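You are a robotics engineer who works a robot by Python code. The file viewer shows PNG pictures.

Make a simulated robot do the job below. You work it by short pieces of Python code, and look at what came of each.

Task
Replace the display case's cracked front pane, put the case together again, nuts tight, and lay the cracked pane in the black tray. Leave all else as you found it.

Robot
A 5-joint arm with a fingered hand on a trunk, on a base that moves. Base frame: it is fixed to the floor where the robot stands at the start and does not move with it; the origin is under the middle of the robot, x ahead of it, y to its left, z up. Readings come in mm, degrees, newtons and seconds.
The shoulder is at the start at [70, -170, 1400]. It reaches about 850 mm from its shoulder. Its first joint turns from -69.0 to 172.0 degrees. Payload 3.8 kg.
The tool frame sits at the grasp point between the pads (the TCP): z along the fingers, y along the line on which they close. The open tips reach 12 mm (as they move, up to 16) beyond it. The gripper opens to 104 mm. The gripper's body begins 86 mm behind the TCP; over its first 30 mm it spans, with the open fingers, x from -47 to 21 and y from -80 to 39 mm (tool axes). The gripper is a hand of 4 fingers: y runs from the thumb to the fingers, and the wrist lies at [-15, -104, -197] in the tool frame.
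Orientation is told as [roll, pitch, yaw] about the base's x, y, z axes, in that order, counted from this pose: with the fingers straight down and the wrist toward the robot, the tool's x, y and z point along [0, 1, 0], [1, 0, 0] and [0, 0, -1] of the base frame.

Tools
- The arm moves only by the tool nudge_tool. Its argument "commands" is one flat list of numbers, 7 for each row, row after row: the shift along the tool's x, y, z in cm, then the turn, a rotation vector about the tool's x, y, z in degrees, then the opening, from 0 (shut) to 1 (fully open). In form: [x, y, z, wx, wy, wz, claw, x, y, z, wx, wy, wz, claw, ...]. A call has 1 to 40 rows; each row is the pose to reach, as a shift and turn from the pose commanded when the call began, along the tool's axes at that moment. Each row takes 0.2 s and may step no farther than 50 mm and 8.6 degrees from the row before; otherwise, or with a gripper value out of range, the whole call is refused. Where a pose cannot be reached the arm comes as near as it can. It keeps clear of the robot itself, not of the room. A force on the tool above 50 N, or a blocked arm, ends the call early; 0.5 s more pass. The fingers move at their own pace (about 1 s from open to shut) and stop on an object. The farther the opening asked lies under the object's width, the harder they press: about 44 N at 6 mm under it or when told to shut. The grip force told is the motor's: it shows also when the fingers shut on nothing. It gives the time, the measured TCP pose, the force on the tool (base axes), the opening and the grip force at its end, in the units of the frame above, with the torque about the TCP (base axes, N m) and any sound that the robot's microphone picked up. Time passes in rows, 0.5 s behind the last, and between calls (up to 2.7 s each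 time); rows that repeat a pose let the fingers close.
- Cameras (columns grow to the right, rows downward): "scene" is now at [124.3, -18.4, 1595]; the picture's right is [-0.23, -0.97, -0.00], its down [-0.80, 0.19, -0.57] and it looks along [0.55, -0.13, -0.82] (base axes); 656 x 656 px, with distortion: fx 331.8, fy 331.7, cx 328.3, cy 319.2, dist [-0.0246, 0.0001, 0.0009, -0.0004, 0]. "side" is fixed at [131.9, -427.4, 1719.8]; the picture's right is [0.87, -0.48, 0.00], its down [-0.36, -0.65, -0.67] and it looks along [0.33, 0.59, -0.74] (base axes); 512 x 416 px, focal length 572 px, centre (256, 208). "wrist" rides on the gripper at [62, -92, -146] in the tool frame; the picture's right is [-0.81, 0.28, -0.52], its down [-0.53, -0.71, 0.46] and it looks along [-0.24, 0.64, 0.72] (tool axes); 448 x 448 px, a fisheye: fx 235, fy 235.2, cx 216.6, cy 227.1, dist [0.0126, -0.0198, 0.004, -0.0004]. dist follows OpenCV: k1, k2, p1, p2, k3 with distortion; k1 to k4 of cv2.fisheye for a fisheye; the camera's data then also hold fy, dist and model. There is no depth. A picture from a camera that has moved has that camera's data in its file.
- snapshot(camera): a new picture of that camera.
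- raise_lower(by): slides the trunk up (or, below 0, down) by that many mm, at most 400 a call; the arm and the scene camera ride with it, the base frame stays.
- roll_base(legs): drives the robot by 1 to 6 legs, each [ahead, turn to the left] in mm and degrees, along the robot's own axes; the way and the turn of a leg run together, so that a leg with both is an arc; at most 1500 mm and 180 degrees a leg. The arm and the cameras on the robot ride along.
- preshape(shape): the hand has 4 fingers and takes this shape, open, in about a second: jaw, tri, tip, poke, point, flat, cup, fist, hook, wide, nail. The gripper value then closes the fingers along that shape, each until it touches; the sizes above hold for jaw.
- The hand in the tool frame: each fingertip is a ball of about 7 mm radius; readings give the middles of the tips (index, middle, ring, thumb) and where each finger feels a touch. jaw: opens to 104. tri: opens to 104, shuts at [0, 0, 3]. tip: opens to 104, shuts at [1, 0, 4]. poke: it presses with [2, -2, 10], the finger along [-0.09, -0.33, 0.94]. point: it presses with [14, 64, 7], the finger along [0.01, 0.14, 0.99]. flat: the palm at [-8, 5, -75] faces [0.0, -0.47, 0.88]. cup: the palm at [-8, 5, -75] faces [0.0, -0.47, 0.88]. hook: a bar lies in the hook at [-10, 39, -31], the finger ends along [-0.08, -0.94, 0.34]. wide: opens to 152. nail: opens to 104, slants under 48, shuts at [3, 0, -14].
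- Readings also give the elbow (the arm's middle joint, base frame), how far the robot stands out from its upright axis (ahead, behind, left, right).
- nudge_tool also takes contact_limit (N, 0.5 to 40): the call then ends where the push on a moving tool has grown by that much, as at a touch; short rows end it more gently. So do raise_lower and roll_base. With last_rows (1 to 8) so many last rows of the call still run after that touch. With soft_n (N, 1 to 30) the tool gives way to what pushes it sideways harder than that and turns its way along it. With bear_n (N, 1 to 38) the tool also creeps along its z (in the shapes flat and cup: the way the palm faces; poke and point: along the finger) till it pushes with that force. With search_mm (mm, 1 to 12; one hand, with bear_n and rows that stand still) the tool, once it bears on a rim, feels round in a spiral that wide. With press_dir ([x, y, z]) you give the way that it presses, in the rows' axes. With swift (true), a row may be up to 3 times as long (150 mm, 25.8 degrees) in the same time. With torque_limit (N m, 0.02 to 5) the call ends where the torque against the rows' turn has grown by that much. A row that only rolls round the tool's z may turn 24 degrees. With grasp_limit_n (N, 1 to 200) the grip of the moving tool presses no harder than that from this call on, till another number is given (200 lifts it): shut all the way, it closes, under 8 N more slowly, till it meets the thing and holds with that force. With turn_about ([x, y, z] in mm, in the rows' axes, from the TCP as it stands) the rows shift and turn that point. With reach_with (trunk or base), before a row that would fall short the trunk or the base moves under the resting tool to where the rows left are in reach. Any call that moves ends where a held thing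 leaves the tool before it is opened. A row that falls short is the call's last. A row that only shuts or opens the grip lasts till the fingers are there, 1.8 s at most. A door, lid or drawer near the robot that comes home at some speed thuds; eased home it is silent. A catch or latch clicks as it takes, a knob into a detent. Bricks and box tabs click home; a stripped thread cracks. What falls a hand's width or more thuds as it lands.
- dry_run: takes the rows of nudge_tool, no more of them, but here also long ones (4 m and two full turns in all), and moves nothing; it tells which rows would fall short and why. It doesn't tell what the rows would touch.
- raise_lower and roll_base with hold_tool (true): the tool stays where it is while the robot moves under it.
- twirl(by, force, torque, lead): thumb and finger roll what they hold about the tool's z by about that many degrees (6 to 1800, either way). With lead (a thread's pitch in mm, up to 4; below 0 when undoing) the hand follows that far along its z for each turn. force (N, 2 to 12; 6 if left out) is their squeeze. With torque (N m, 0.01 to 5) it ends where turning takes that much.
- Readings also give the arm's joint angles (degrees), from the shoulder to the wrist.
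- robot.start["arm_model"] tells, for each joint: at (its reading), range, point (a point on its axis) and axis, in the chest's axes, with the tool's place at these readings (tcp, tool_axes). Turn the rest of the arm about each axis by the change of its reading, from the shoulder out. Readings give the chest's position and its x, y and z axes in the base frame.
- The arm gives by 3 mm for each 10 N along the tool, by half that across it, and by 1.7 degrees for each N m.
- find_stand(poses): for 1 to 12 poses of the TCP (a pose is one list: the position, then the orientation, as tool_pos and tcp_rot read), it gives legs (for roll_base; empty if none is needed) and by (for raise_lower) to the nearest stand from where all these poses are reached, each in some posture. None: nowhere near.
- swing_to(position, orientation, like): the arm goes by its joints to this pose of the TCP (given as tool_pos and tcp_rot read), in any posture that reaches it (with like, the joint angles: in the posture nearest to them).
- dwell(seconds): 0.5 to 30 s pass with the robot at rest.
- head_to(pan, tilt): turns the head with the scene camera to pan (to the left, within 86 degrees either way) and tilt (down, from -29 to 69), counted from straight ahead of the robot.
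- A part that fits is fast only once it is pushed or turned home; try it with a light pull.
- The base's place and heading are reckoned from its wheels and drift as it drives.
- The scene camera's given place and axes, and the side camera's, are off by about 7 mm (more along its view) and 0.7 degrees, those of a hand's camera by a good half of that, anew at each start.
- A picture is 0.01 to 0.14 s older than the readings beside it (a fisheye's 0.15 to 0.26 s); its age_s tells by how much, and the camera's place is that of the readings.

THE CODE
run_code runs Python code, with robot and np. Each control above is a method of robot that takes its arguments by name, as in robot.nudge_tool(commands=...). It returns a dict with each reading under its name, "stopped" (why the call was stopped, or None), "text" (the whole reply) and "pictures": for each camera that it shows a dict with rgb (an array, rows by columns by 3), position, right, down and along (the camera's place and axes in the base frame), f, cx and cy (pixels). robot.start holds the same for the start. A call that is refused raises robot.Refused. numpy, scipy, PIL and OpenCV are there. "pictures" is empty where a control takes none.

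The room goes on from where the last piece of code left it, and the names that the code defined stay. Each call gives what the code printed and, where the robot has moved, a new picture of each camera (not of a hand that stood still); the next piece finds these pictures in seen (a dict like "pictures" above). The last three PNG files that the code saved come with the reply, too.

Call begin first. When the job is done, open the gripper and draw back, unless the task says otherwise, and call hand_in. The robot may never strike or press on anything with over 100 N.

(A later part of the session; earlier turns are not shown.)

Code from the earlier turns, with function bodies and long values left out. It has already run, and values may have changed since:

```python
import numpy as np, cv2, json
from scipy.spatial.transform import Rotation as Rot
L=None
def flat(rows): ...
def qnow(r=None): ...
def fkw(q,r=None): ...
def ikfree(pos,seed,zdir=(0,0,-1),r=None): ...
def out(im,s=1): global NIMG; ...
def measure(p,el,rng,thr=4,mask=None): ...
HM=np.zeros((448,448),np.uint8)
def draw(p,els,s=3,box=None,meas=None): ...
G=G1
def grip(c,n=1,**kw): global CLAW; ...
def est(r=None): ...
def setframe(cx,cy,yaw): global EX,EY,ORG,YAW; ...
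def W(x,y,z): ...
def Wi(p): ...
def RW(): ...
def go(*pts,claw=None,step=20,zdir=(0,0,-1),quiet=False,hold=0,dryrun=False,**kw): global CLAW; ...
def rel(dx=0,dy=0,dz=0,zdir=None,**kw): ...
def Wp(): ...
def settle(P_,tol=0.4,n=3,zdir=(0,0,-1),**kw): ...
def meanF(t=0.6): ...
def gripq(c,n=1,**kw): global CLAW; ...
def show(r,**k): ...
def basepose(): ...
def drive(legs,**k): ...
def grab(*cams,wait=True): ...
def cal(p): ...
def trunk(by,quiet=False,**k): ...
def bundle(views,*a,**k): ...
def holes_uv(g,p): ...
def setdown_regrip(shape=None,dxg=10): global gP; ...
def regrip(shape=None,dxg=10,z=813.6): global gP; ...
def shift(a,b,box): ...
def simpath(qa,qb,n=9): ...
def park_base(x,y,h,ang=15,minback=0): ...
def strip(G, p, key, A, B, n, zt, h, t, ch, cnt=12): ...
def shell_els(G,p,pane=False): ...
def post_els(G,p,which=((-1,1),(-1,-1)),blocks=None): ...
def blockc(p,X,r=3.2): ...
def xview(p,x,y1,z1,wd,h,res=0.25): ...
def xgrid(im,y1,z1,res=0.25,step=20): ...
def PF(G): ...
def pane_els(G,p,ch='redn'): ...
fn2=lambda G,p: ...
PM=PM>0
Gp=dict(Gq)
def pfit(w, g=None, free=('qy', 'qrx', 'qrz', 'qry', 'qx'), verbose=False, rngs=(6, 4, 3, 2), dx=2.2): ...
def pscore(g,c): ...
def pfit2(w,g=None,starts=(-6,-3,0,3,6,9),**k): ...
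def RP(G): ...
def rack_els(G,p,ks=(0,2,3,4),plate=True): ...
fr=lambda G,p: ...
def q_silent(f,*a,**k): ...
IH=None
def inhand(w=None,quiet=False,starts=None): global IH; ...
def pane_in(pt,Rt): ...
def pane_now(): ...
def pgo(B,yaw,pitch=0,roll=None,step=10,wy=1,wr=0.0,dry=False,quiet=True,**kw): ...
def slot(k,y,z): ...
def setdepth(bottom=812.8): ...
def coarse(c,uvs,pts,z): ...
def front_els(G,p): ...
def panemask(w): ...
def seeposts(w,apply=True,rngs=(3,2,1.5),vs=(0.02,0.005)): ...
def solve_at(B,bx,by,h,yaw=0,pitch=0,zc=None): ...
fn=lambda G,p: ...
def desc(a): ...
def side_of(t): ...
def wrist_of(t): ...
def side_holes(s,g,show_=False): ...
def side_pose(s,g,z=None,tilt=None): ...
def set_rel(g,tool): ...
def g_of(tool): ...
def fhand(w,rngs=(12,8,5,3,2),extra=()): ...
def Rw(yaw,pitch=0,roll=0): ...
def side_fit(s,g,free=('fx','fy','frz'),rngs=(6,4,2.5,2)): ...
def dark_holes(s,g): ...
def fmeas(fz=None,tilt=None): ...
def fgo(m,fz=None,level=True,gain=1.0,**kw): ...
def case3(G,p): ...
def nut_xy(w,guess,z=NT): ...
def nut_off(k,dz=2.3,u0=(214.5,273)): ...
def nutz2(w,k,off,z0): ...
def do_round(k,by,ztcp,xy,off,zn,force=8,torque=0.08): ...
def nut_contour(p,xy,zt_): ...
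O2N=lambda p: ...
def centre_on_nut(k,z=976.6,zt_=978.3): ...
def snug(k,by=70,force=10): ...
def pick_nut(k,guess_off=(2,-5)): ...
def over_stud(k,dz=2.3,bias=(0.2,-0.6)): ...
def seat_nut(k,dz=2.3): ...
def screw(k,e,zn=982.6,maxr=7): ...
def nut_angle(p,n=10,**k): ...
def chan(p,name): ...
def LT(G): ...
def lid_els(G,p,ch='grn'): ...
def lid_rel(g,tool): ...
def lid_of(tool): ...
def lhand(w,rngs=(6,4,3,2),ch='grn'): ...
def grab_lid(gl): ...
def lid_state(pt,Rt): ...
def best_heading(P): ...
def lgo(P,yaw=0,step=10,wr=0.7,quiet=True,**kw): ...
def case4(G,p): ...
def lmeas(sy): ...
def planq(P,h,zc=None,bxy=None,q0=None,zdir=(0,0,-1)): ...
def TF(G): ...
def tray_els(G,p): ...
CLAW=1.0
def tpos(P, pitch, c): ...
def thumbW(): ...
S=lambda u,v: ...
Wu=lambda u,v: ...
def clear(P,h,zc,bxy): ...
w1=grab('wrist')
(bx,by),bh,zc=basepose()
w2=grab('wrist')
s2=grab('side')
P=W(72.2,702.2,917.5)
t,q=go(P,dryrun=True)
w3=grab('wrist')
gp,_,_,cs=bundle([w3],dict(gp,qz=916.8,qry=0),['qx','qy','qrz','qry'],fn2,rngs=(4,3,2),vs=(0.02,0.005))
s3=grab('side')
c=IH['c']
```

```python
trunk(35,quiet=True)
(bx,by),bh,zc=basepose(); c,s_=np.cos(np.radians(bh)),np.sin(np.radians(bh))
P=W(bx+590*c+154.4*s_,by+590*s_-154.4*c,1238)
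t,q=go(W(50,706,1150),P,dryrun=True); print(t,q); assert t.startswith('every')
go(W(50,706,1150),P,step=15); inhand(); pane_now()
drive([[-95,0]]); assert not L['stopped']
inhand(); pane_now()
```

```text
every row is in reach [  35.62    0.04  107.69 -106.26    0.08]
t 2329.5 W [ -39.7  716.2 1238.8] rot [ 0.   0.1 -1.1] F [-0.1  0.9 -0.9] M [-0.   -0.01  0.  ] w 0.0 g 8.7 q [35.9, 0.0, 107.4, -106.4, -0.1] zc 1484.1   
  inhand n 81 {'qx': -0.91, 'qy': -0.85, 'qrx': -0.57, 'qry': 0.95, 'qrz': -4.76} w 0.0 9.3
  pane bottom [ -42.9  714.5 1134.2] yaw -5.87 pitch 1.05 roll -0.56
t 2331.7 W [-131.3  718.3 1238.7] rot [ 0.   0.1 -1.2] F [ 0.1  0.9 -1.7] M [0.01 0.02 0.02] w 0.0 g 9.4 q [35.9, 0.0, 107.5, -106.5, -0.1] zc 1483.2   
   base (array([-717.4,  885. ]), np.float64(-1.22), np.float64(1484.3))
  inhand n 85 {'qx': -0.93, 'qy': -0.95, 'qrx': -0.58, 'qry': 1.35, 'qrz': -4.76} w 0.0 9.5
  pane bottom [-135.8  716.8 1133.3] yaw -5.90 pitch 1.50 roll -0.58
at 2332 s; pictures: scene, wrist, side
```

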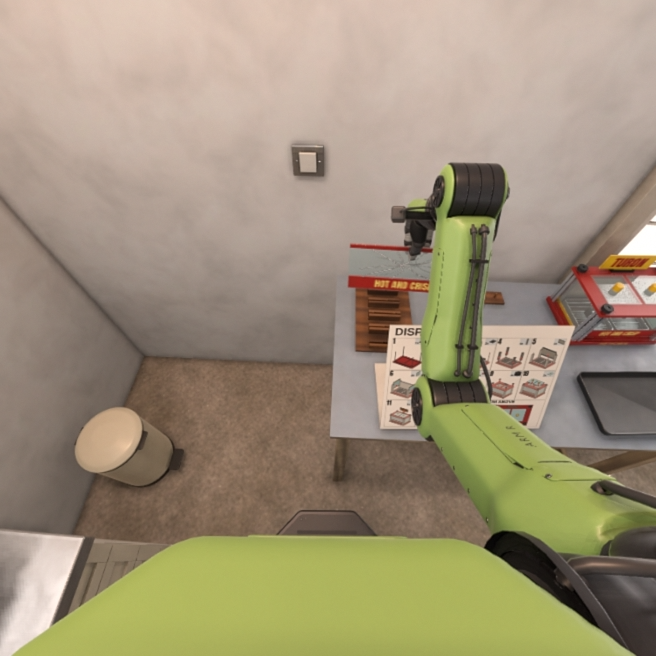

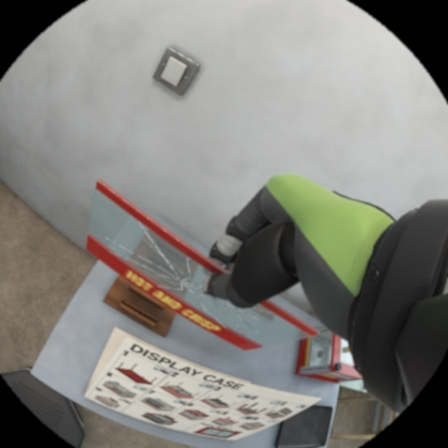

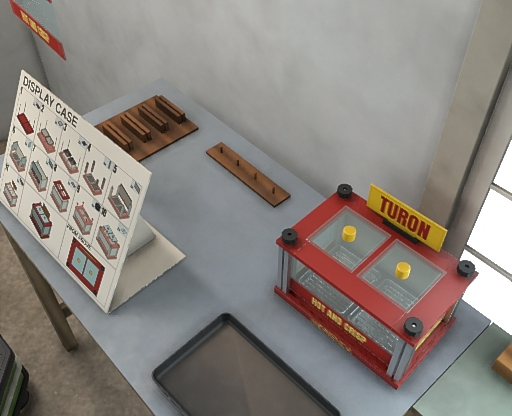

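```python
(bx,by),bh,zc=basepose()
d=np.array([-738-bx,157-(by+11)]); hd=np.degrees(np.arctan2(d[1],d[0])); dist=np.linalg.norm(d); print(hd,dist)
drive([[0,hd-bh]]); assert not L['stopped']
(bx,by),bh,zc=basepose()
if abs(hd-bh)>0.4: drive([[0,hd-bh]])
inhand()
drive([[dist,0]]); assert not L['stopped']
inhand(); (bx,by),bh,zc=basepose()
drive([[0,3-bh]]); assert not L['stopped']
inhand(); pane_now()
s=grab('scene'); out(s['rgb'][200:500,280:560],4)
```

```text
-91.5188503974352 739.4598028290652
t 2336.3 W [-888.6  298.6 1239. ] rot [ -0.    0.1 -91.4] F [-1.3  0.2 -1.3] M [-0.02 -0.    0.01] w 0.0 g 9.6 q [35.9, 0.0, 107.5, -106.5, 0.0] zc 1483.5   
   base (array([-719.9,  885.1]), np.float64(-91.35), np.float64(1484.3))
  inhand n 90 {'qx': -0.77, 'qy': -0.89, 'qrx': -0.95, 'qry': 0.85, 'qrz': -4.21} w 0.0 8.6
t 2341.3 W [-910.1 -423.2 1237.9] rot [ -0.1   0.1 -91.8] F [ 0.7 -0.3 -0.8] M [ 0.   -0.02  0.  ] w 0.0 g 8.9 q [35.9, 0.1, 107.5, -106.5, 0.0] zc 1484.2   
   base (array([-737.7,  161.2]), np.float64(-91.74), np.float64(1484.1))
  inhand n 90 {'qx': -0.71, 'qy': -0.63, 'qrx': -0.63, 'qry': 1.08, 'qrz': -4.02} w 0.0 9.1
t 2346.2 W [-136.9   50.2 1238. ] rot [-0.1  0.2  4. ] F [-0.2 -0.  -1.1] M [-0.04  0.    0.  ] w 0.0 g 8.9 q [35.8, 0.0, 107.5, -106.5, 0.0] zc 1483.7   
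   base (array([-736.4,  162.2]), np.float64(4.04), np.float64(1483.9))
  inhand n 70 {'qx': -0.91, 'qy': -0.8, 'qrx': -0.08, 'qry': -0.14, 'qrz': -4.51} w 0.0 9.0
  pane bottom [-137.9   48.9 1133.2] yaw -0.48 pitch 0.05 roll -0.15
at 2347 s; pictures: scene, wrist, side, i198.png
```

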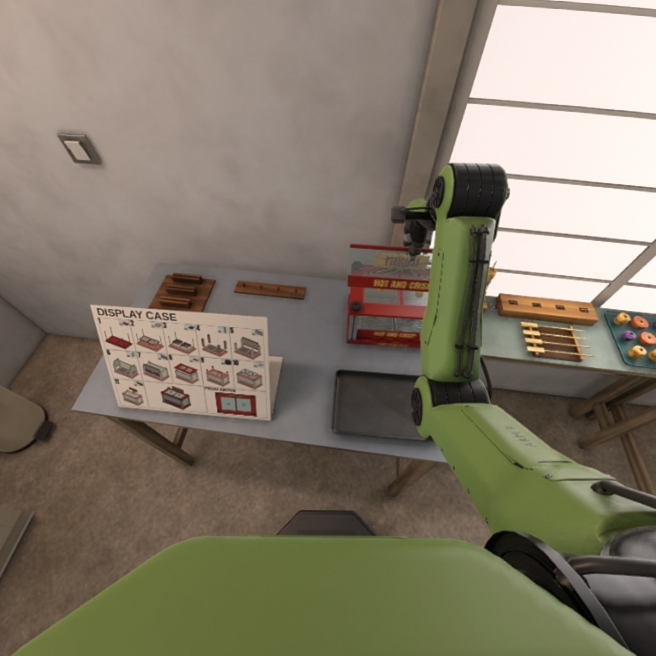

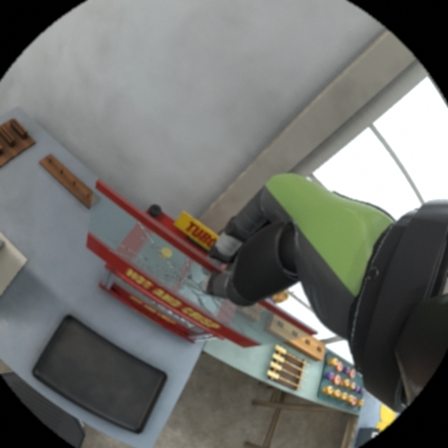

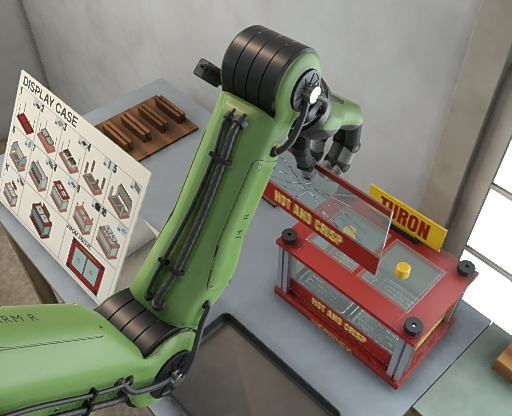

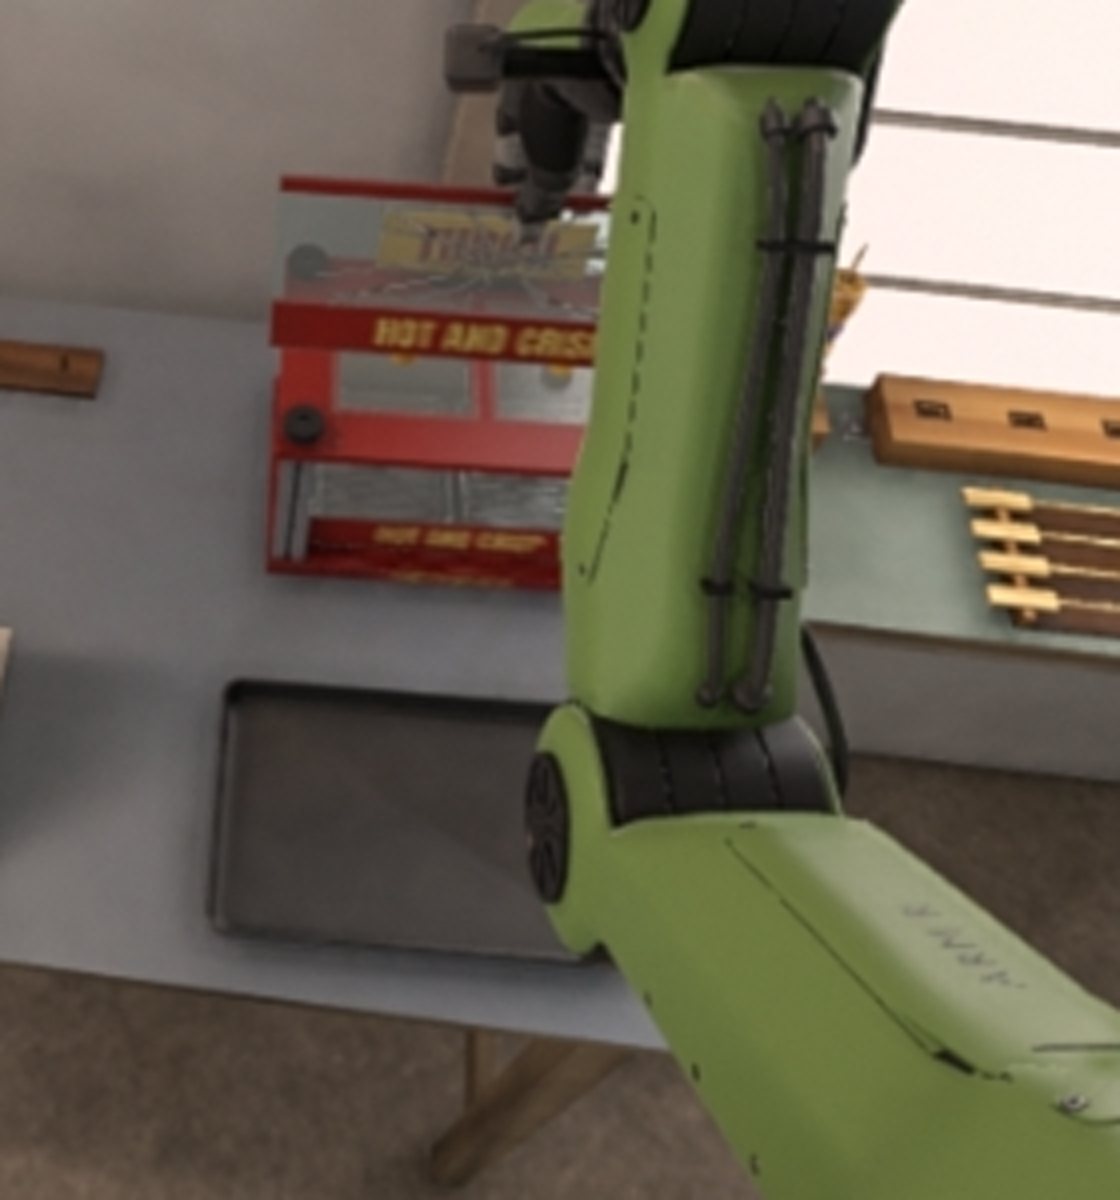

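```python
G['tz']=825.; G['ta']=89.7; G['tb']=139.0
w=grab('wrist'); w['mask']=PM
Gt,_,_,cs=bundle([w],G,['cx','cy','yaw'],tray_els,rngs=(10,6,4,3,2),vs=(0.1,0.02))
print(Wi([Gt['cx'],Gt['cy'],0]),Gt['yaw']-G['yaw']); setframe(Gt['cx'],Gt['cy'],Gt['yaw']); print(basepose(),Wp())
out(draw(cs[0],tray_els(Gt,cs[0]),5,(20,290,200,448)))
t,q=go(W(-215,35,1150),W(-225,35,1020),dryrun=True); print(t,q); assert t.startswith('every')
go(W(-215,35,1150),W(-225,35,1020),step=15,contact_limit=6); assert not L['stopped']
w=grab('wrist'); inhand(w); pane_now(); w['mask']=PM; w['memo']={}
Gt,_,_,cs=bundle([w],G,['cx','cy','yaw'],tray_els,rngs=(6,4,3,2),vs=(0.1,0.02))
print(Wi([Gt['cx'],Gt['cy'],0]),Gt['yaw']-G['yaw'])
out(draw(cs[0],tray_els(Gt,cs[0]),4,(20,220,300,448)))
```

```text
{'cx': '577.28±0.44', 'cy': '-3.84±1.18', 'yaw': '16.71±0.22'}
n,med [(80, 0.2)]
[ 8.87 13.74  0.  ] 0.34085738748721184
(array([-744.3,  153. ]), np.float64(3.66), np.float64(1483.9)) [-145.61   37.02 1237.93]
every row is in reach [  5.03  -0.4  104.92 -72.96  -0.56]
t 2357.8 W [-225.1   34.  1020.8] rot [-0.   0.1  4.1] F [-0.5  0.2  0.4] M [ 0.02 -0.01  0.02] w 0.1 g 9.0 q [5.2, -0.3, 105.0, -73.3, -0.5] zc 1483.6   
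  inhand n 91 {'qx': -0.52, 'qy': -0.62, 'qrx': -0.01, 'qry': 1.29, 'qrz': -6.27} w 0.1 9.0
  pane bottom [-228.1   33.3  916.1] yaw -2.18 pitch 1.38 roll -0.03
{'cx': '576.30±0.34', 'cy': '-4.11±0.92', 'yaw': '16.77±0.17'}
n,med [(75, 0.26)]
[-1.02  0.02  0.  ] 0.06371454653380937
at 2358 s; pictures: scene, wrist, side, i199.png, i200.png
```

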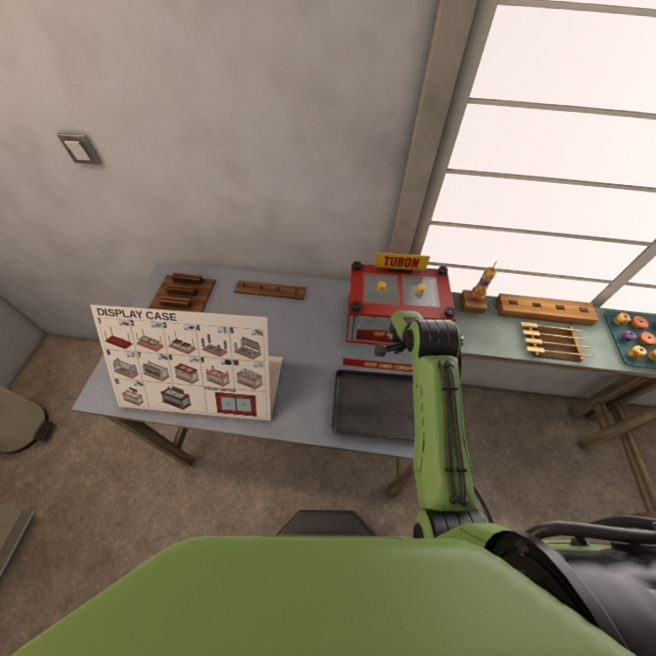

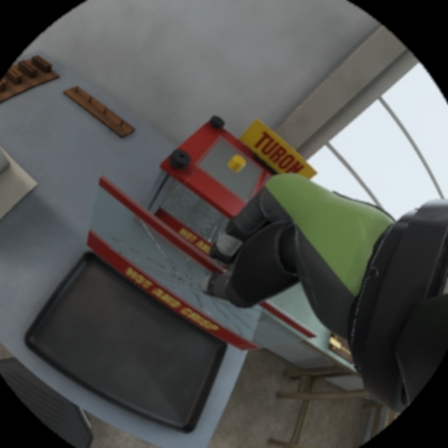

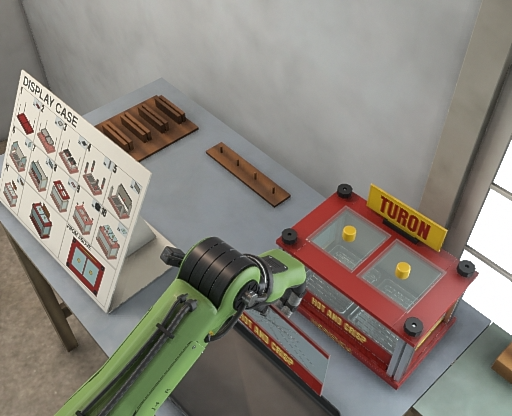

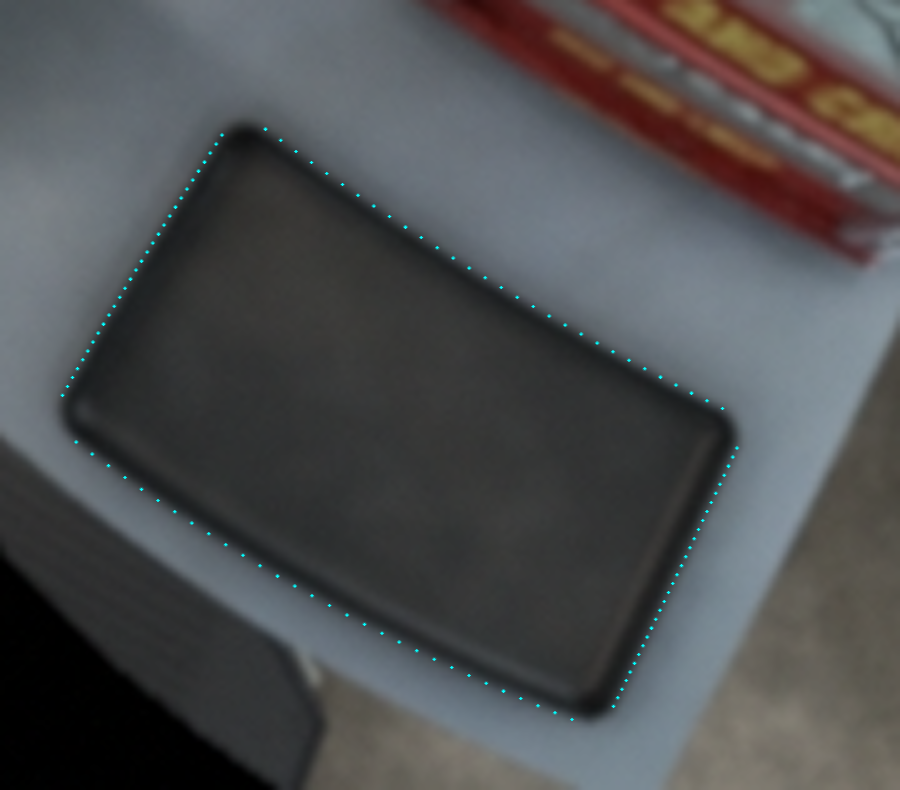

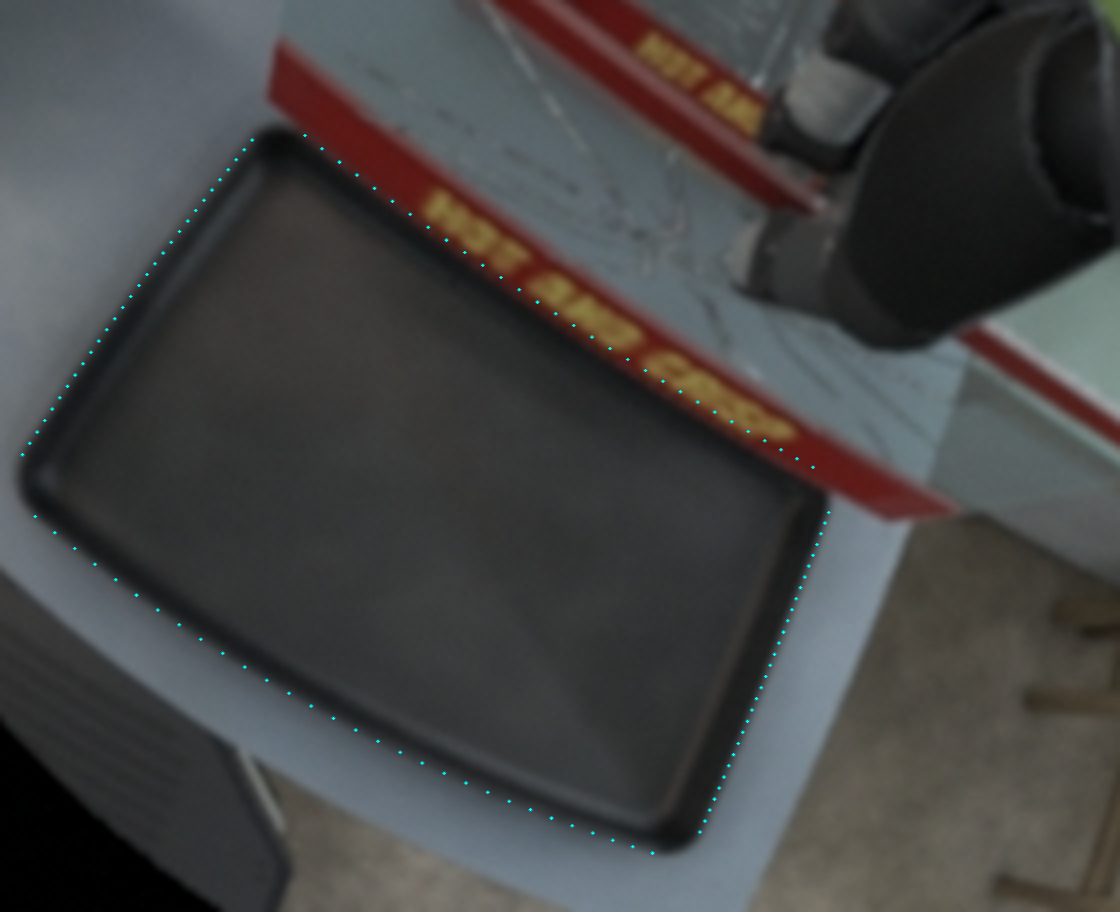

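```python
setframe(Gt['cx'],Gt['cy'],Gt['yaw'])
print(pgo([-213,31,835],-2.0,1.0,wy=0.3,dry=True))
pgo([-213,31,835],-2.0,1.0,wy=0.3,contact_limit=4); assert not L['stopped']
inhand(); B,y_,p_,r_=pane_now()
pgo([-212,31,809],-2.0,1.0,wy=0.3,step=4,contact_limit=3); print(L['stopped'])
w=grab('wrist'); inhand(w); B,y_,p_,r_=pane_now(); print(meanF())
out(w['rgb'][160:448,20:340],4)
```

```text
(array([  5.82,  -0.03,  87.7 , -56.28,  -0.83]), (array([-213.,   31.,  835.]), np.float64(-2.000000000000005), np.float64(0.9999999999999964), np.float64(-0.4648908865108634)))
  inhand n 91 {'qx': -0.52, 'qy': -0.94, 'qrx': 0.44, 'qry': 1.26, 'qrz': -6.21} w 0.0 9.3
  pane bottom [-212.7   32.4  834.3] yaw -2.07 pitch 0.98 roll 0.15
None
  inhand n 91 {'qx': -0.51, 'qy': -0.44, 'qrx': -0.03, 'qry': 1.52, 'qrz': -7.09} w 0.4 9.3
  pane bottom [-212.4   32.   809.3] yaw -2.59 pitch 1.30 roll -0.54
[ 0.05  0.17 -1.17]
at 2366 s; pictures: scene, wrist, side, i201.png
```

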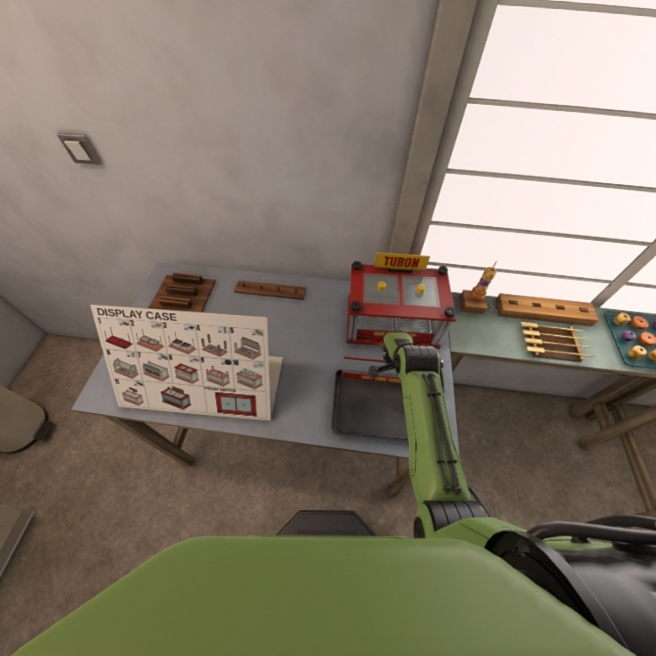

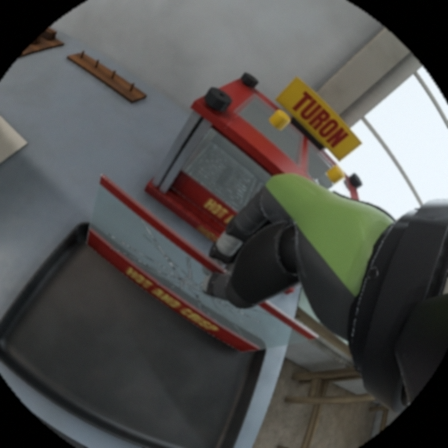

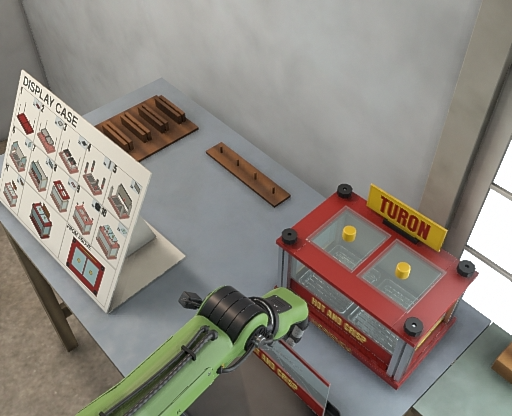

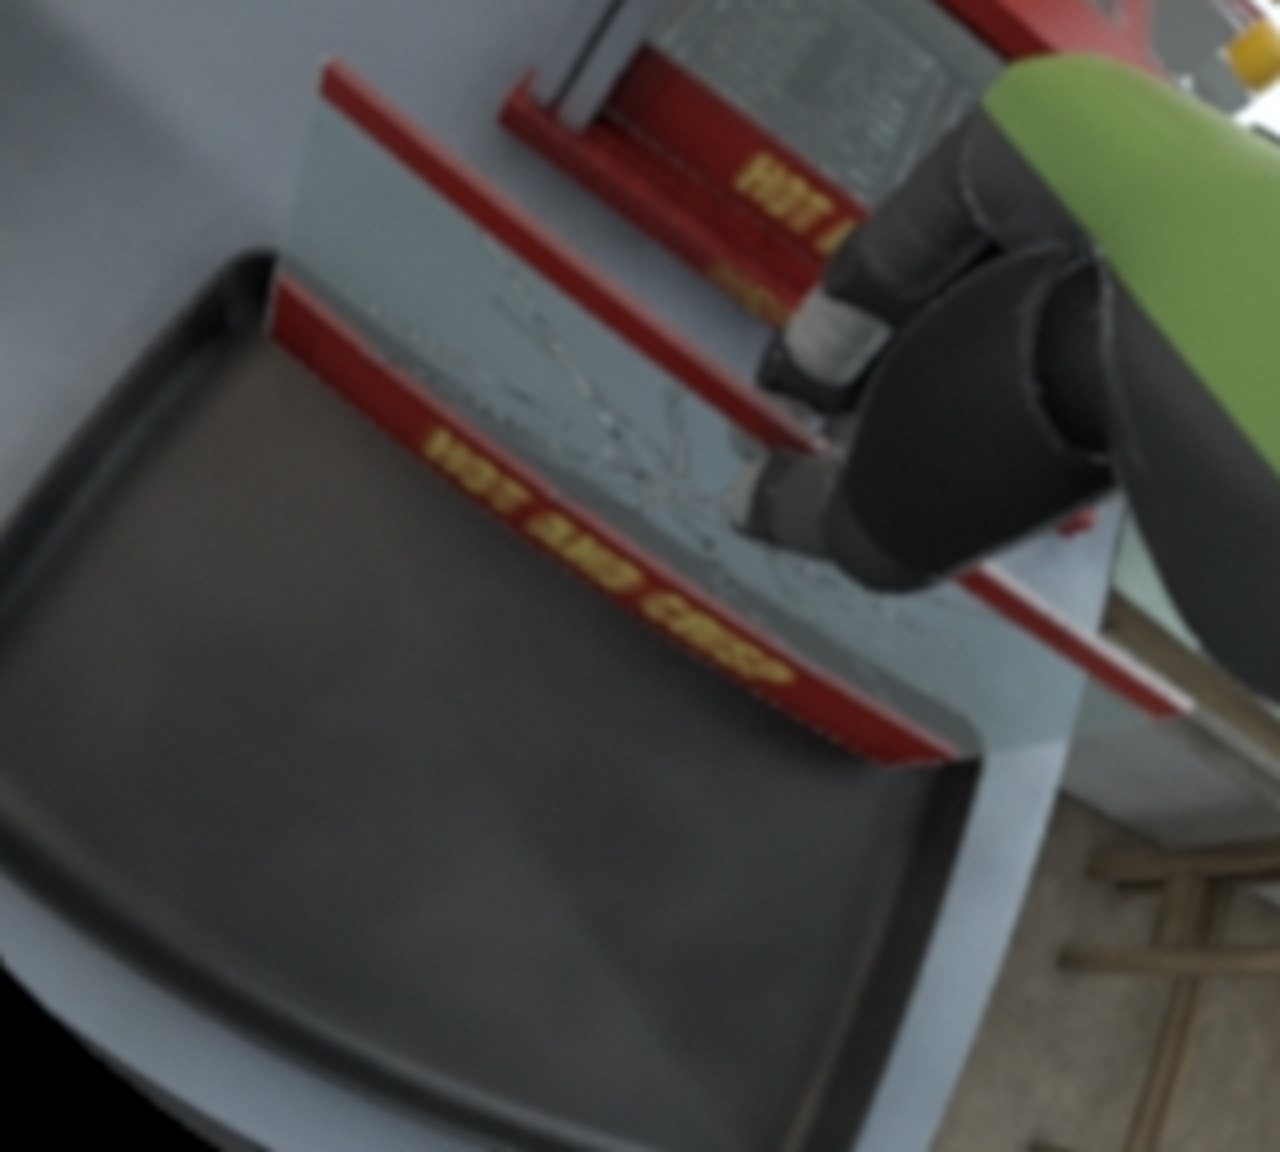

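```python
rel(dz=-7,step=1,contact_limit=2.6,quiet=True); print(L['stopped'],meanF())
inhand(); B,y_,p_,r_=pane_now()
B0=B.copy(); TCP0=Wp().copy(); print(TCP0)
HD=np.radians(basepose()[1]); U=np.array([np.cos(HD),np.sin(HD),0.])   # sagittal direction in W
def zdh(p): return RW()@(np.sin(np.radians(p))*U-np.cos(np.radians(p))*np.array([0,0,1.]))
def path(pts,claws=None,**kw):
    # pts: list of (TCP in W, pitch); one row each
    global CLAW
    pe,Re=est(); q=qnow(); p0,Rc,_=fkw(q); off=p0-pe; dR=Rc@Re.T; rows=[]
    for i,(P,pt) in enumerate(pts):
        q,e=ikfree(W(*P)+off,q,dR@zdh(pt)); assert e<0.5
        pi,Ri,_=fkw(q)
        if claws is not None: CLAW=float(claws[i])
        rows.append(list(Rc.T@(pi-p0)/10)+list(np.degrees(Rot.from_matrix(Rc.T@Ri).as_rotvec()))+[CLAW])
    if kw.pop('dry',False): return robot.dry_run(commands=flat(rows))['text'].split('\n')[0],q
    return show(robot.nudge_tool(commands=flat(rows),**kw))
def pworld(w,g):
    v=dict(w); v['mask']=HM; v['memo']={}
    g2,_,_,cs=bundle([v],g,['qx','qy','qry','qrz'],fn2,rngs=(7,4,3,2),vs=(0.02,0.005),verbose=False)
    print('  pane(world)',{k:round(float(g2[k]),1) for k in ('qx','qy','qry','qrz')}); return g2,cs[0]
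gw=dict(G); gw.update({k:Gp[k] for k in ('qt','qw','qH','qs','qb')}); gw.update(qx=B0[0],qy=B0[1],qz=B0[2],q0=-gw['qH'],qrx=0,qry=p_,qrz=y_)
Rr=TCP0[2]-B0[2]; piv=np.array([TCP0[0]-2.0,TCP0[1],B0[2]])
def arc(t,r=None,dz=0): 
    a=np.radians(t); r=r or Rr; return piv+2*(np.cos(a)*U+np.sin(a)*np.array([0,0,1.]))+r*(-np.sin(a)*U+np.cos(a)*np.array([0,0,1.]))+[0,0,dz]
print(path([(arc(t),t) for t in np.linspace(2,44,22)],dry=True))
path([(arc(t),t) for t in np.linspace(2,24,12)],contact_limit=5); print(meanF(),L.get('touch'))
w=grab('wrist'); inhand(w); pane_now(); gw,c=pworld(w,dict(gw,qry=-24)); out(draw(c,fn2(gw,c),4,(20,140,340,420)))
```

```text
t 2367.7 W [-209.4   32.1  911.3] rot [-0.6 -0.2  4.5] F [0.1 0.2 0.7] M [ 0.   -0.03  0.  ] w 1.1 g 8.7 q [6.5, 0.0, 81.2, -50.5, -1.1] zc 1483.6 STOP: stopped in row 6: the force on the tool changed by as much a 
stopped in row 6: the force on the tool changed by as much a [0.1  0.34 0.27]
  inhand n 91 {'qx': -0.32, 'qy': -0.3, 'qrx': 0.08, 'qry': 1.51, 'qrz': -7.14} w 1.1 9.0
  pane bottom [-212.1   31.   806.6] yaw -2.65 pitch 1.29 roll -0.48
[-209.41   32.12  911.33]
('every row is in reach', array([-11.89,   0.06,  65.4 ,  27.54,  -0.08]))
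t 2371.6 W [-253.1   30.1  904.1] rot [ -0.2 -24.1   3.8] F [-0.1  0.1 -0.8] M [-0.05  0.01  0.02] w 1.1 g 8.8 q [-10.1, 0.0, 85.0, -13.8, -0.2] zc 1483.6   
[ 0.32  0.04 -0.42] [[5.6, 0.1, 3.6], [-11.2, 0.1, 1.9], [-26.6, -2.3, 0.2], [-0.1, -2.7, 3.0]]
  inhand n 90 {'qx': -0.52, 'qy': -0.27, 'qrx': -3.24, 'qry': 1.01, 'qrz': -6.93} w 0.0 8.9
  pane bottom [-212.9   26.6  807.6] yaw -3.88 pitch -22.83 roll -0.35
  pane(world) {'qx': -212.1, 'qy': 27.3, 'qry': -22.7, 'qrz': -3.5}
at 2373 s; pictures: scene, wrist, side, i202.png
```

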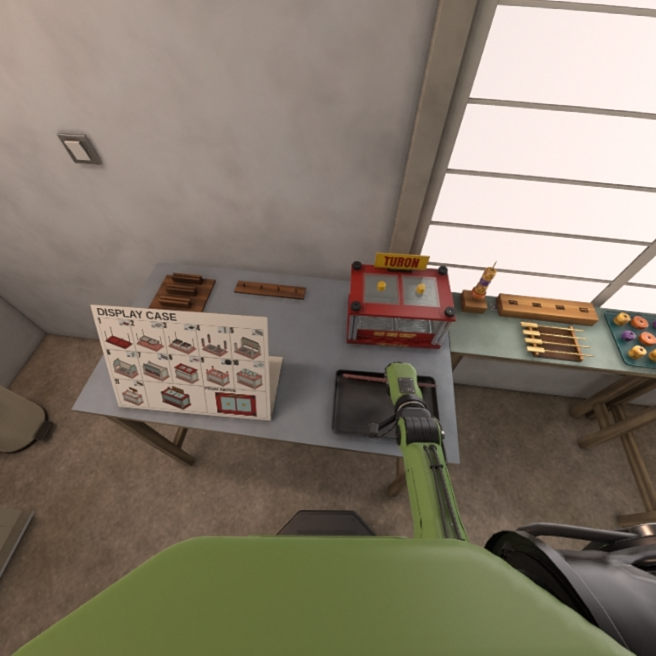

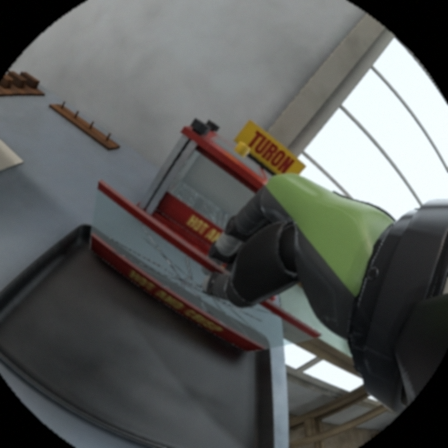

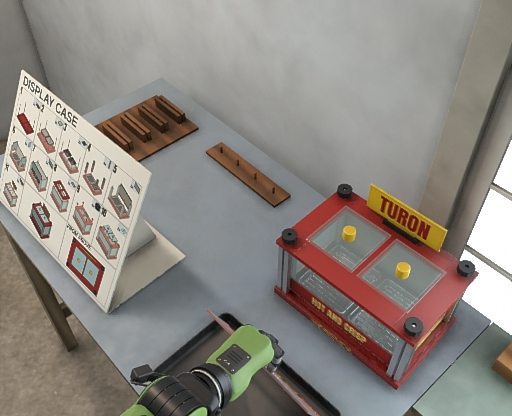

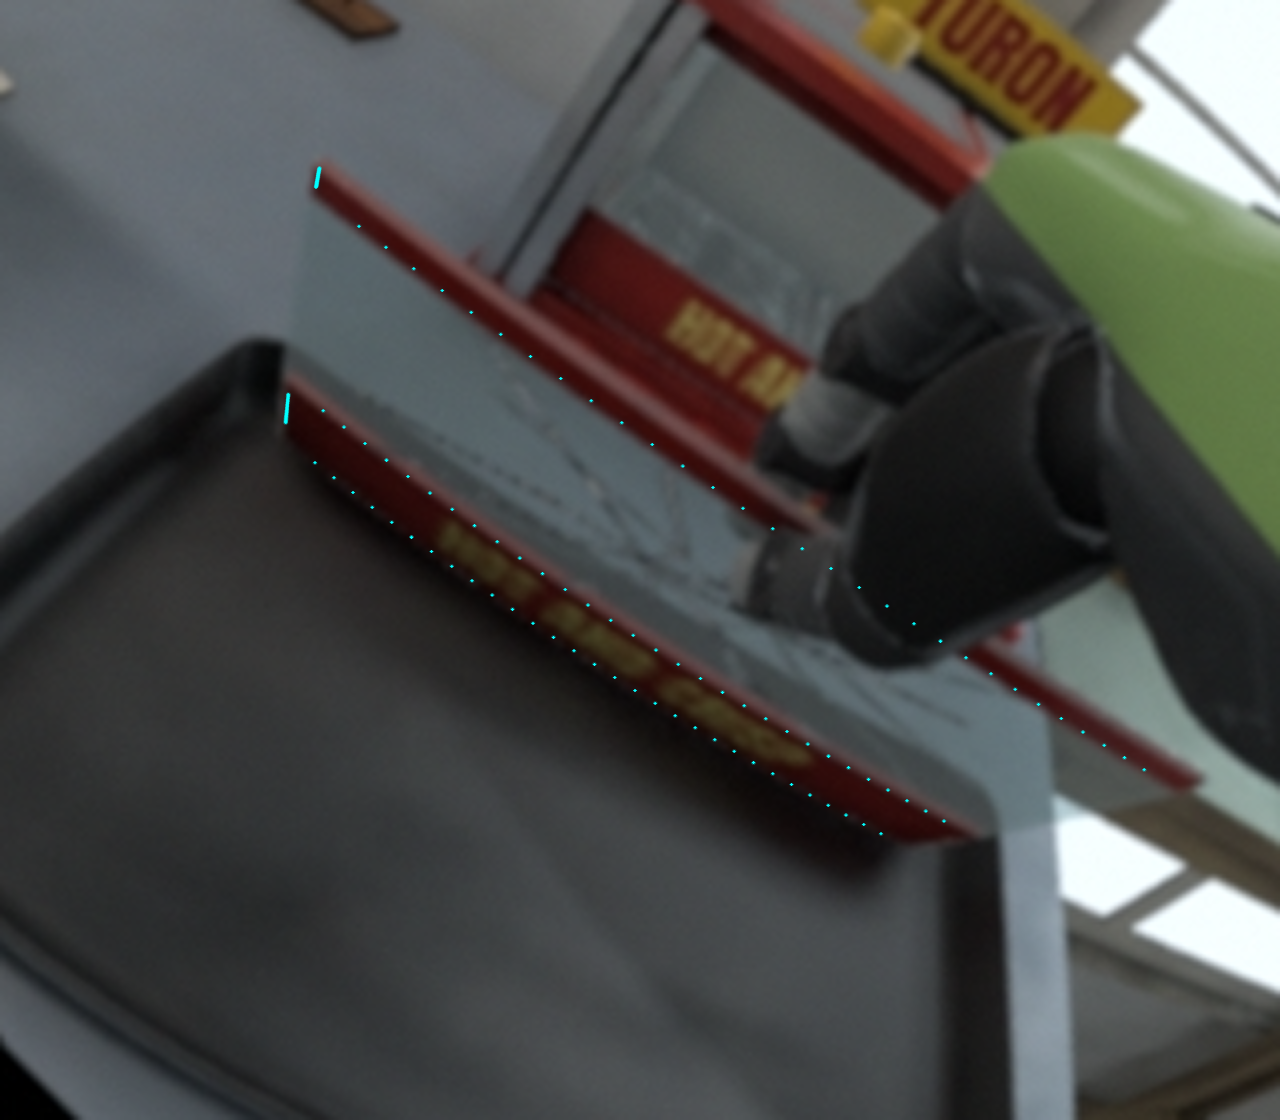

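```python
Z=np.array([0,0,1.]); pv=np.array([-214.0,TCP0[1],804.0])
def Tc(t,r): a=np.radians(t); return pv+r*(-np.sin(a)*U+np.cos(a)*Z)+7.5*(-np.cos(a)*U-np.sin(a)*Z)
def tcp_for(T,pitch,c):
    ty=-(7.7+52*c); th=np.radians(pitch); return T-(ty*np.cos(th)+3*np.sin(th))*U-(ty*np.sin(th)-3*np.cos(th))*Z
def stage(a,b,n,**kw):
    S_=[np.array(a,float)+(np.array(b,float)-a)*i/n for i in range(1,n+1)]   # t, r, pitch, claw
    return path([(tcp_for(Tc(s[0],s[1]),s[2],s[3]),s[2]) for s in S_],[s[3] for s in S_],**kw)
gripq(0.07,n=2); gripq(0.12,n=2); print(L['width'],meanF(),thumbW())
T=thumbW()[0]; d=T-pv; u,z=-d@U,d[2]; r0=np.sqrt(u*u+z*z-7.5**2); t0=np.degrees(np.arctan2(u,z)-np.arctan2(7.5,r0)); print(t0,r0)
w=grab('wrist'); gw['qz']=805.5; gw,c=pworld(w,dict(gw,qry=-t0)); out(draw(c,fn2(gw,c),3,(20,140,340,420)))
A1=[45,r0-1,42,0.14]
stage([t0,r0,24,0.12],A1,12,contact_limit=5); print(meanF(),thumbW())
w=grab('wrist'); gw,c=pworld(w,dict(gw,qry=-45)); out(draw(c,fn2(gw,c),3,(20,140,340,420)))
```

```text
12.6 [0.11 0.16 0.  ] (array([-264.9,   29.6,  895.6]), [])
24.98460346464753 104.55161208409017
  pane(world) {'qx': -209.4, 'qy': 27.5, 'qry': -26.2, 'qrz': -4.1}
t 2378.7 W [-282.2   28.6  883.5] rot [  0.4 -42.3   3.3] F [ 0.1 -0.6 -0.5] M [-0.01  0.06  0.02] w 16.6 g 0.1 q [-12.3, 0.0, 67.4, 24.2, 0.3] zc 1483.7   
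[-0.25 -0.04 -0.29] (array([-291.2,   27.7,  871.4]), [None, None, None, ([-0.3, -9.0, 1.8], [-287.4, 28.0, 876.4])])
  pane(world) {'qx': -208.9, 'qy': 20.6, 'qry': -45.2, 'qrz': -0.4}
at 2380 s; pictures: scene, wrist, side, i203.png, i204.png
```

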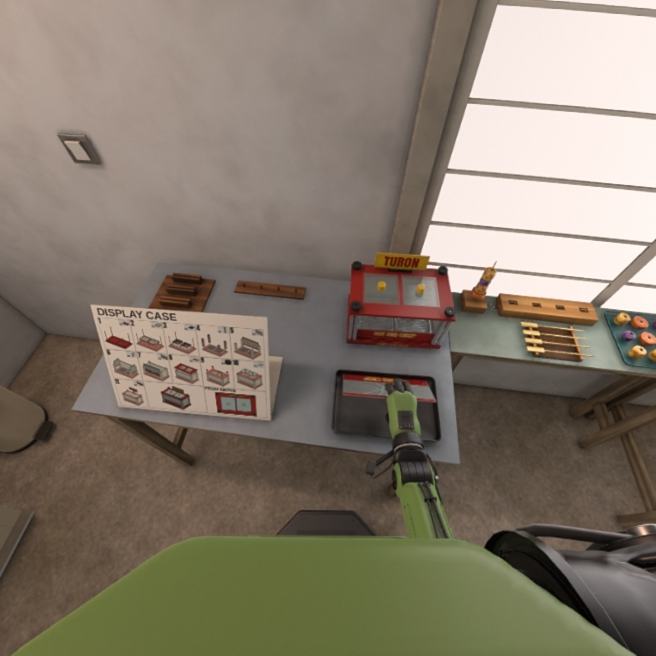

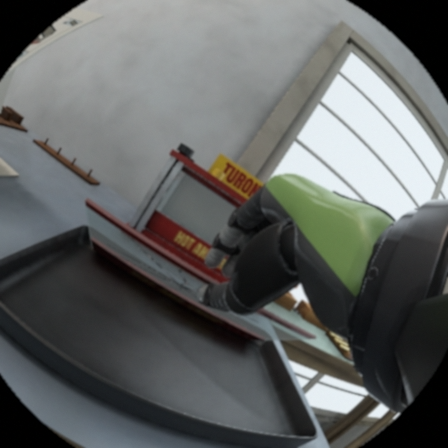

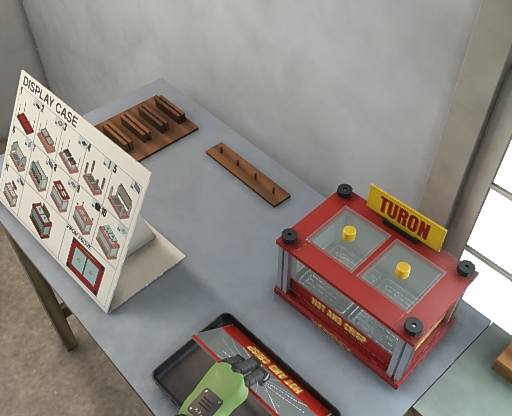

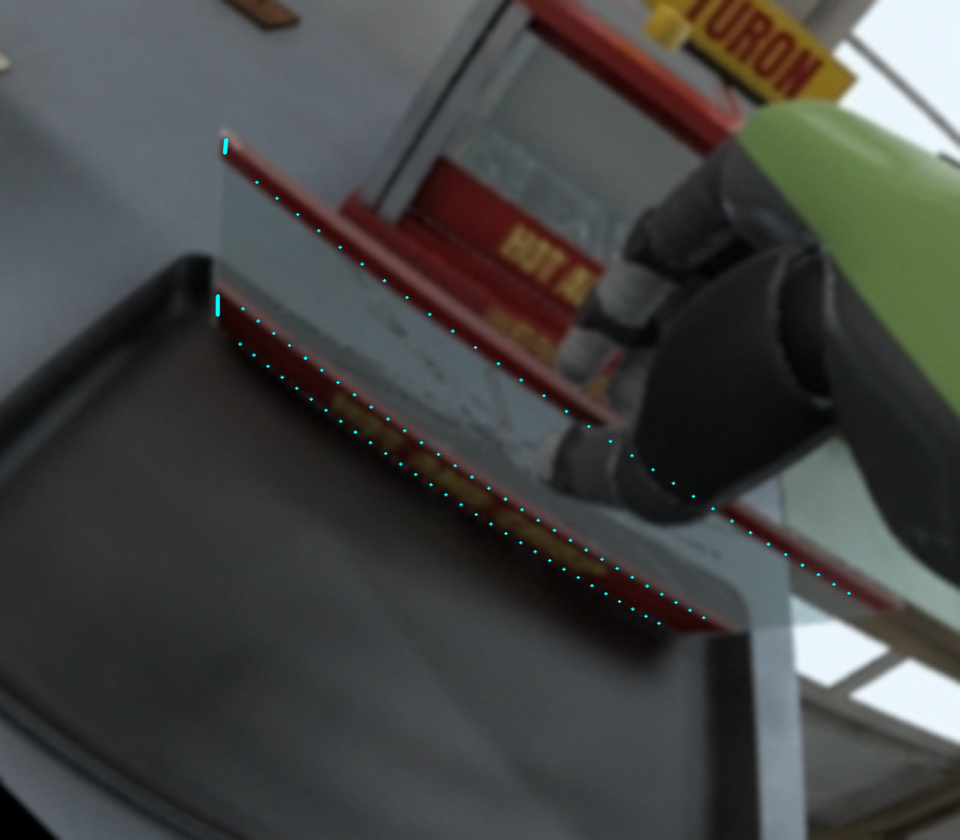

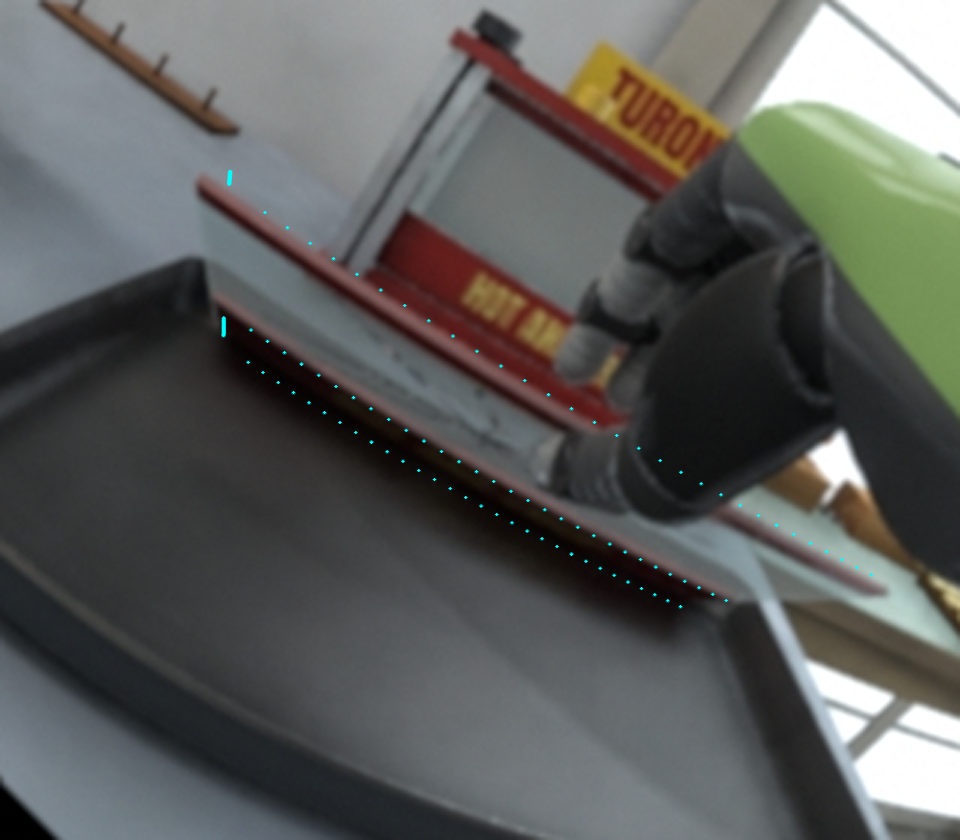

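```python
def pworld2(w,g,starts):
    best=None
    for x_,p_,y_ in starts:
        v=dict(w); v['mask']=HM; v['memo']={}
        g2,_,_,cs=bundle([v],dict(g,qx=x_,qry=p_,qrz=y_,qy=27.5),['qx','qy','qry','qrz'],fn2,rngs=(4,3,2),vs=(0.02,0.005),verbose=False,gprior=dict(qx=4,qy=3,qry=5,qrz=3))
        n=sum(len(measure(cs[0],el,1.2,mask=HM)) for el in fn2(g2,cs[0]))
        if best is None or n>best[0]: best=(n,g2,cs[0])
    n,g2,c=best; print('  pane(world) n',n,{k:round(float(g2[k]),1) for k in ('qx','qy','qry','qrz')}); return g2,c
gw,c=pworld2(w,gw,[(-200,-50,-0.7),(-204,-49,-2),(-202,-52,-1),(-209,-47,-4)]); out(draw(c,fn2(gw,c),3,(20,140,340,420)))
P=PF(gw); print('top centre',Wi(P(-2,0,0)),'thumb',thumbW())
s=grab('side'); cs_=cal(s); out(draw(cs_,[('pt',[P(a,b,d) for a in (-2,2) for b in (-116.3,116.3) for d in (0,-119.3)])]+tray_els(G,cs_),5,(130,290,360,416)))
```

```text
pane(world) n 37 {'qx': -202.0, 'qy': 25.9, 'qry': -50.1, 'qrz': -1.8}
top centre [-294.86   28.81  880.42] thumb (array([-292.1,   27.6,  870.6]), [None, None, None, ([0.3, -9.2, 1.7], [-288.5, 28.5, 875.6])])
at 2380 s; pictures: scene, wrist, side, i205.png, i206.png
```

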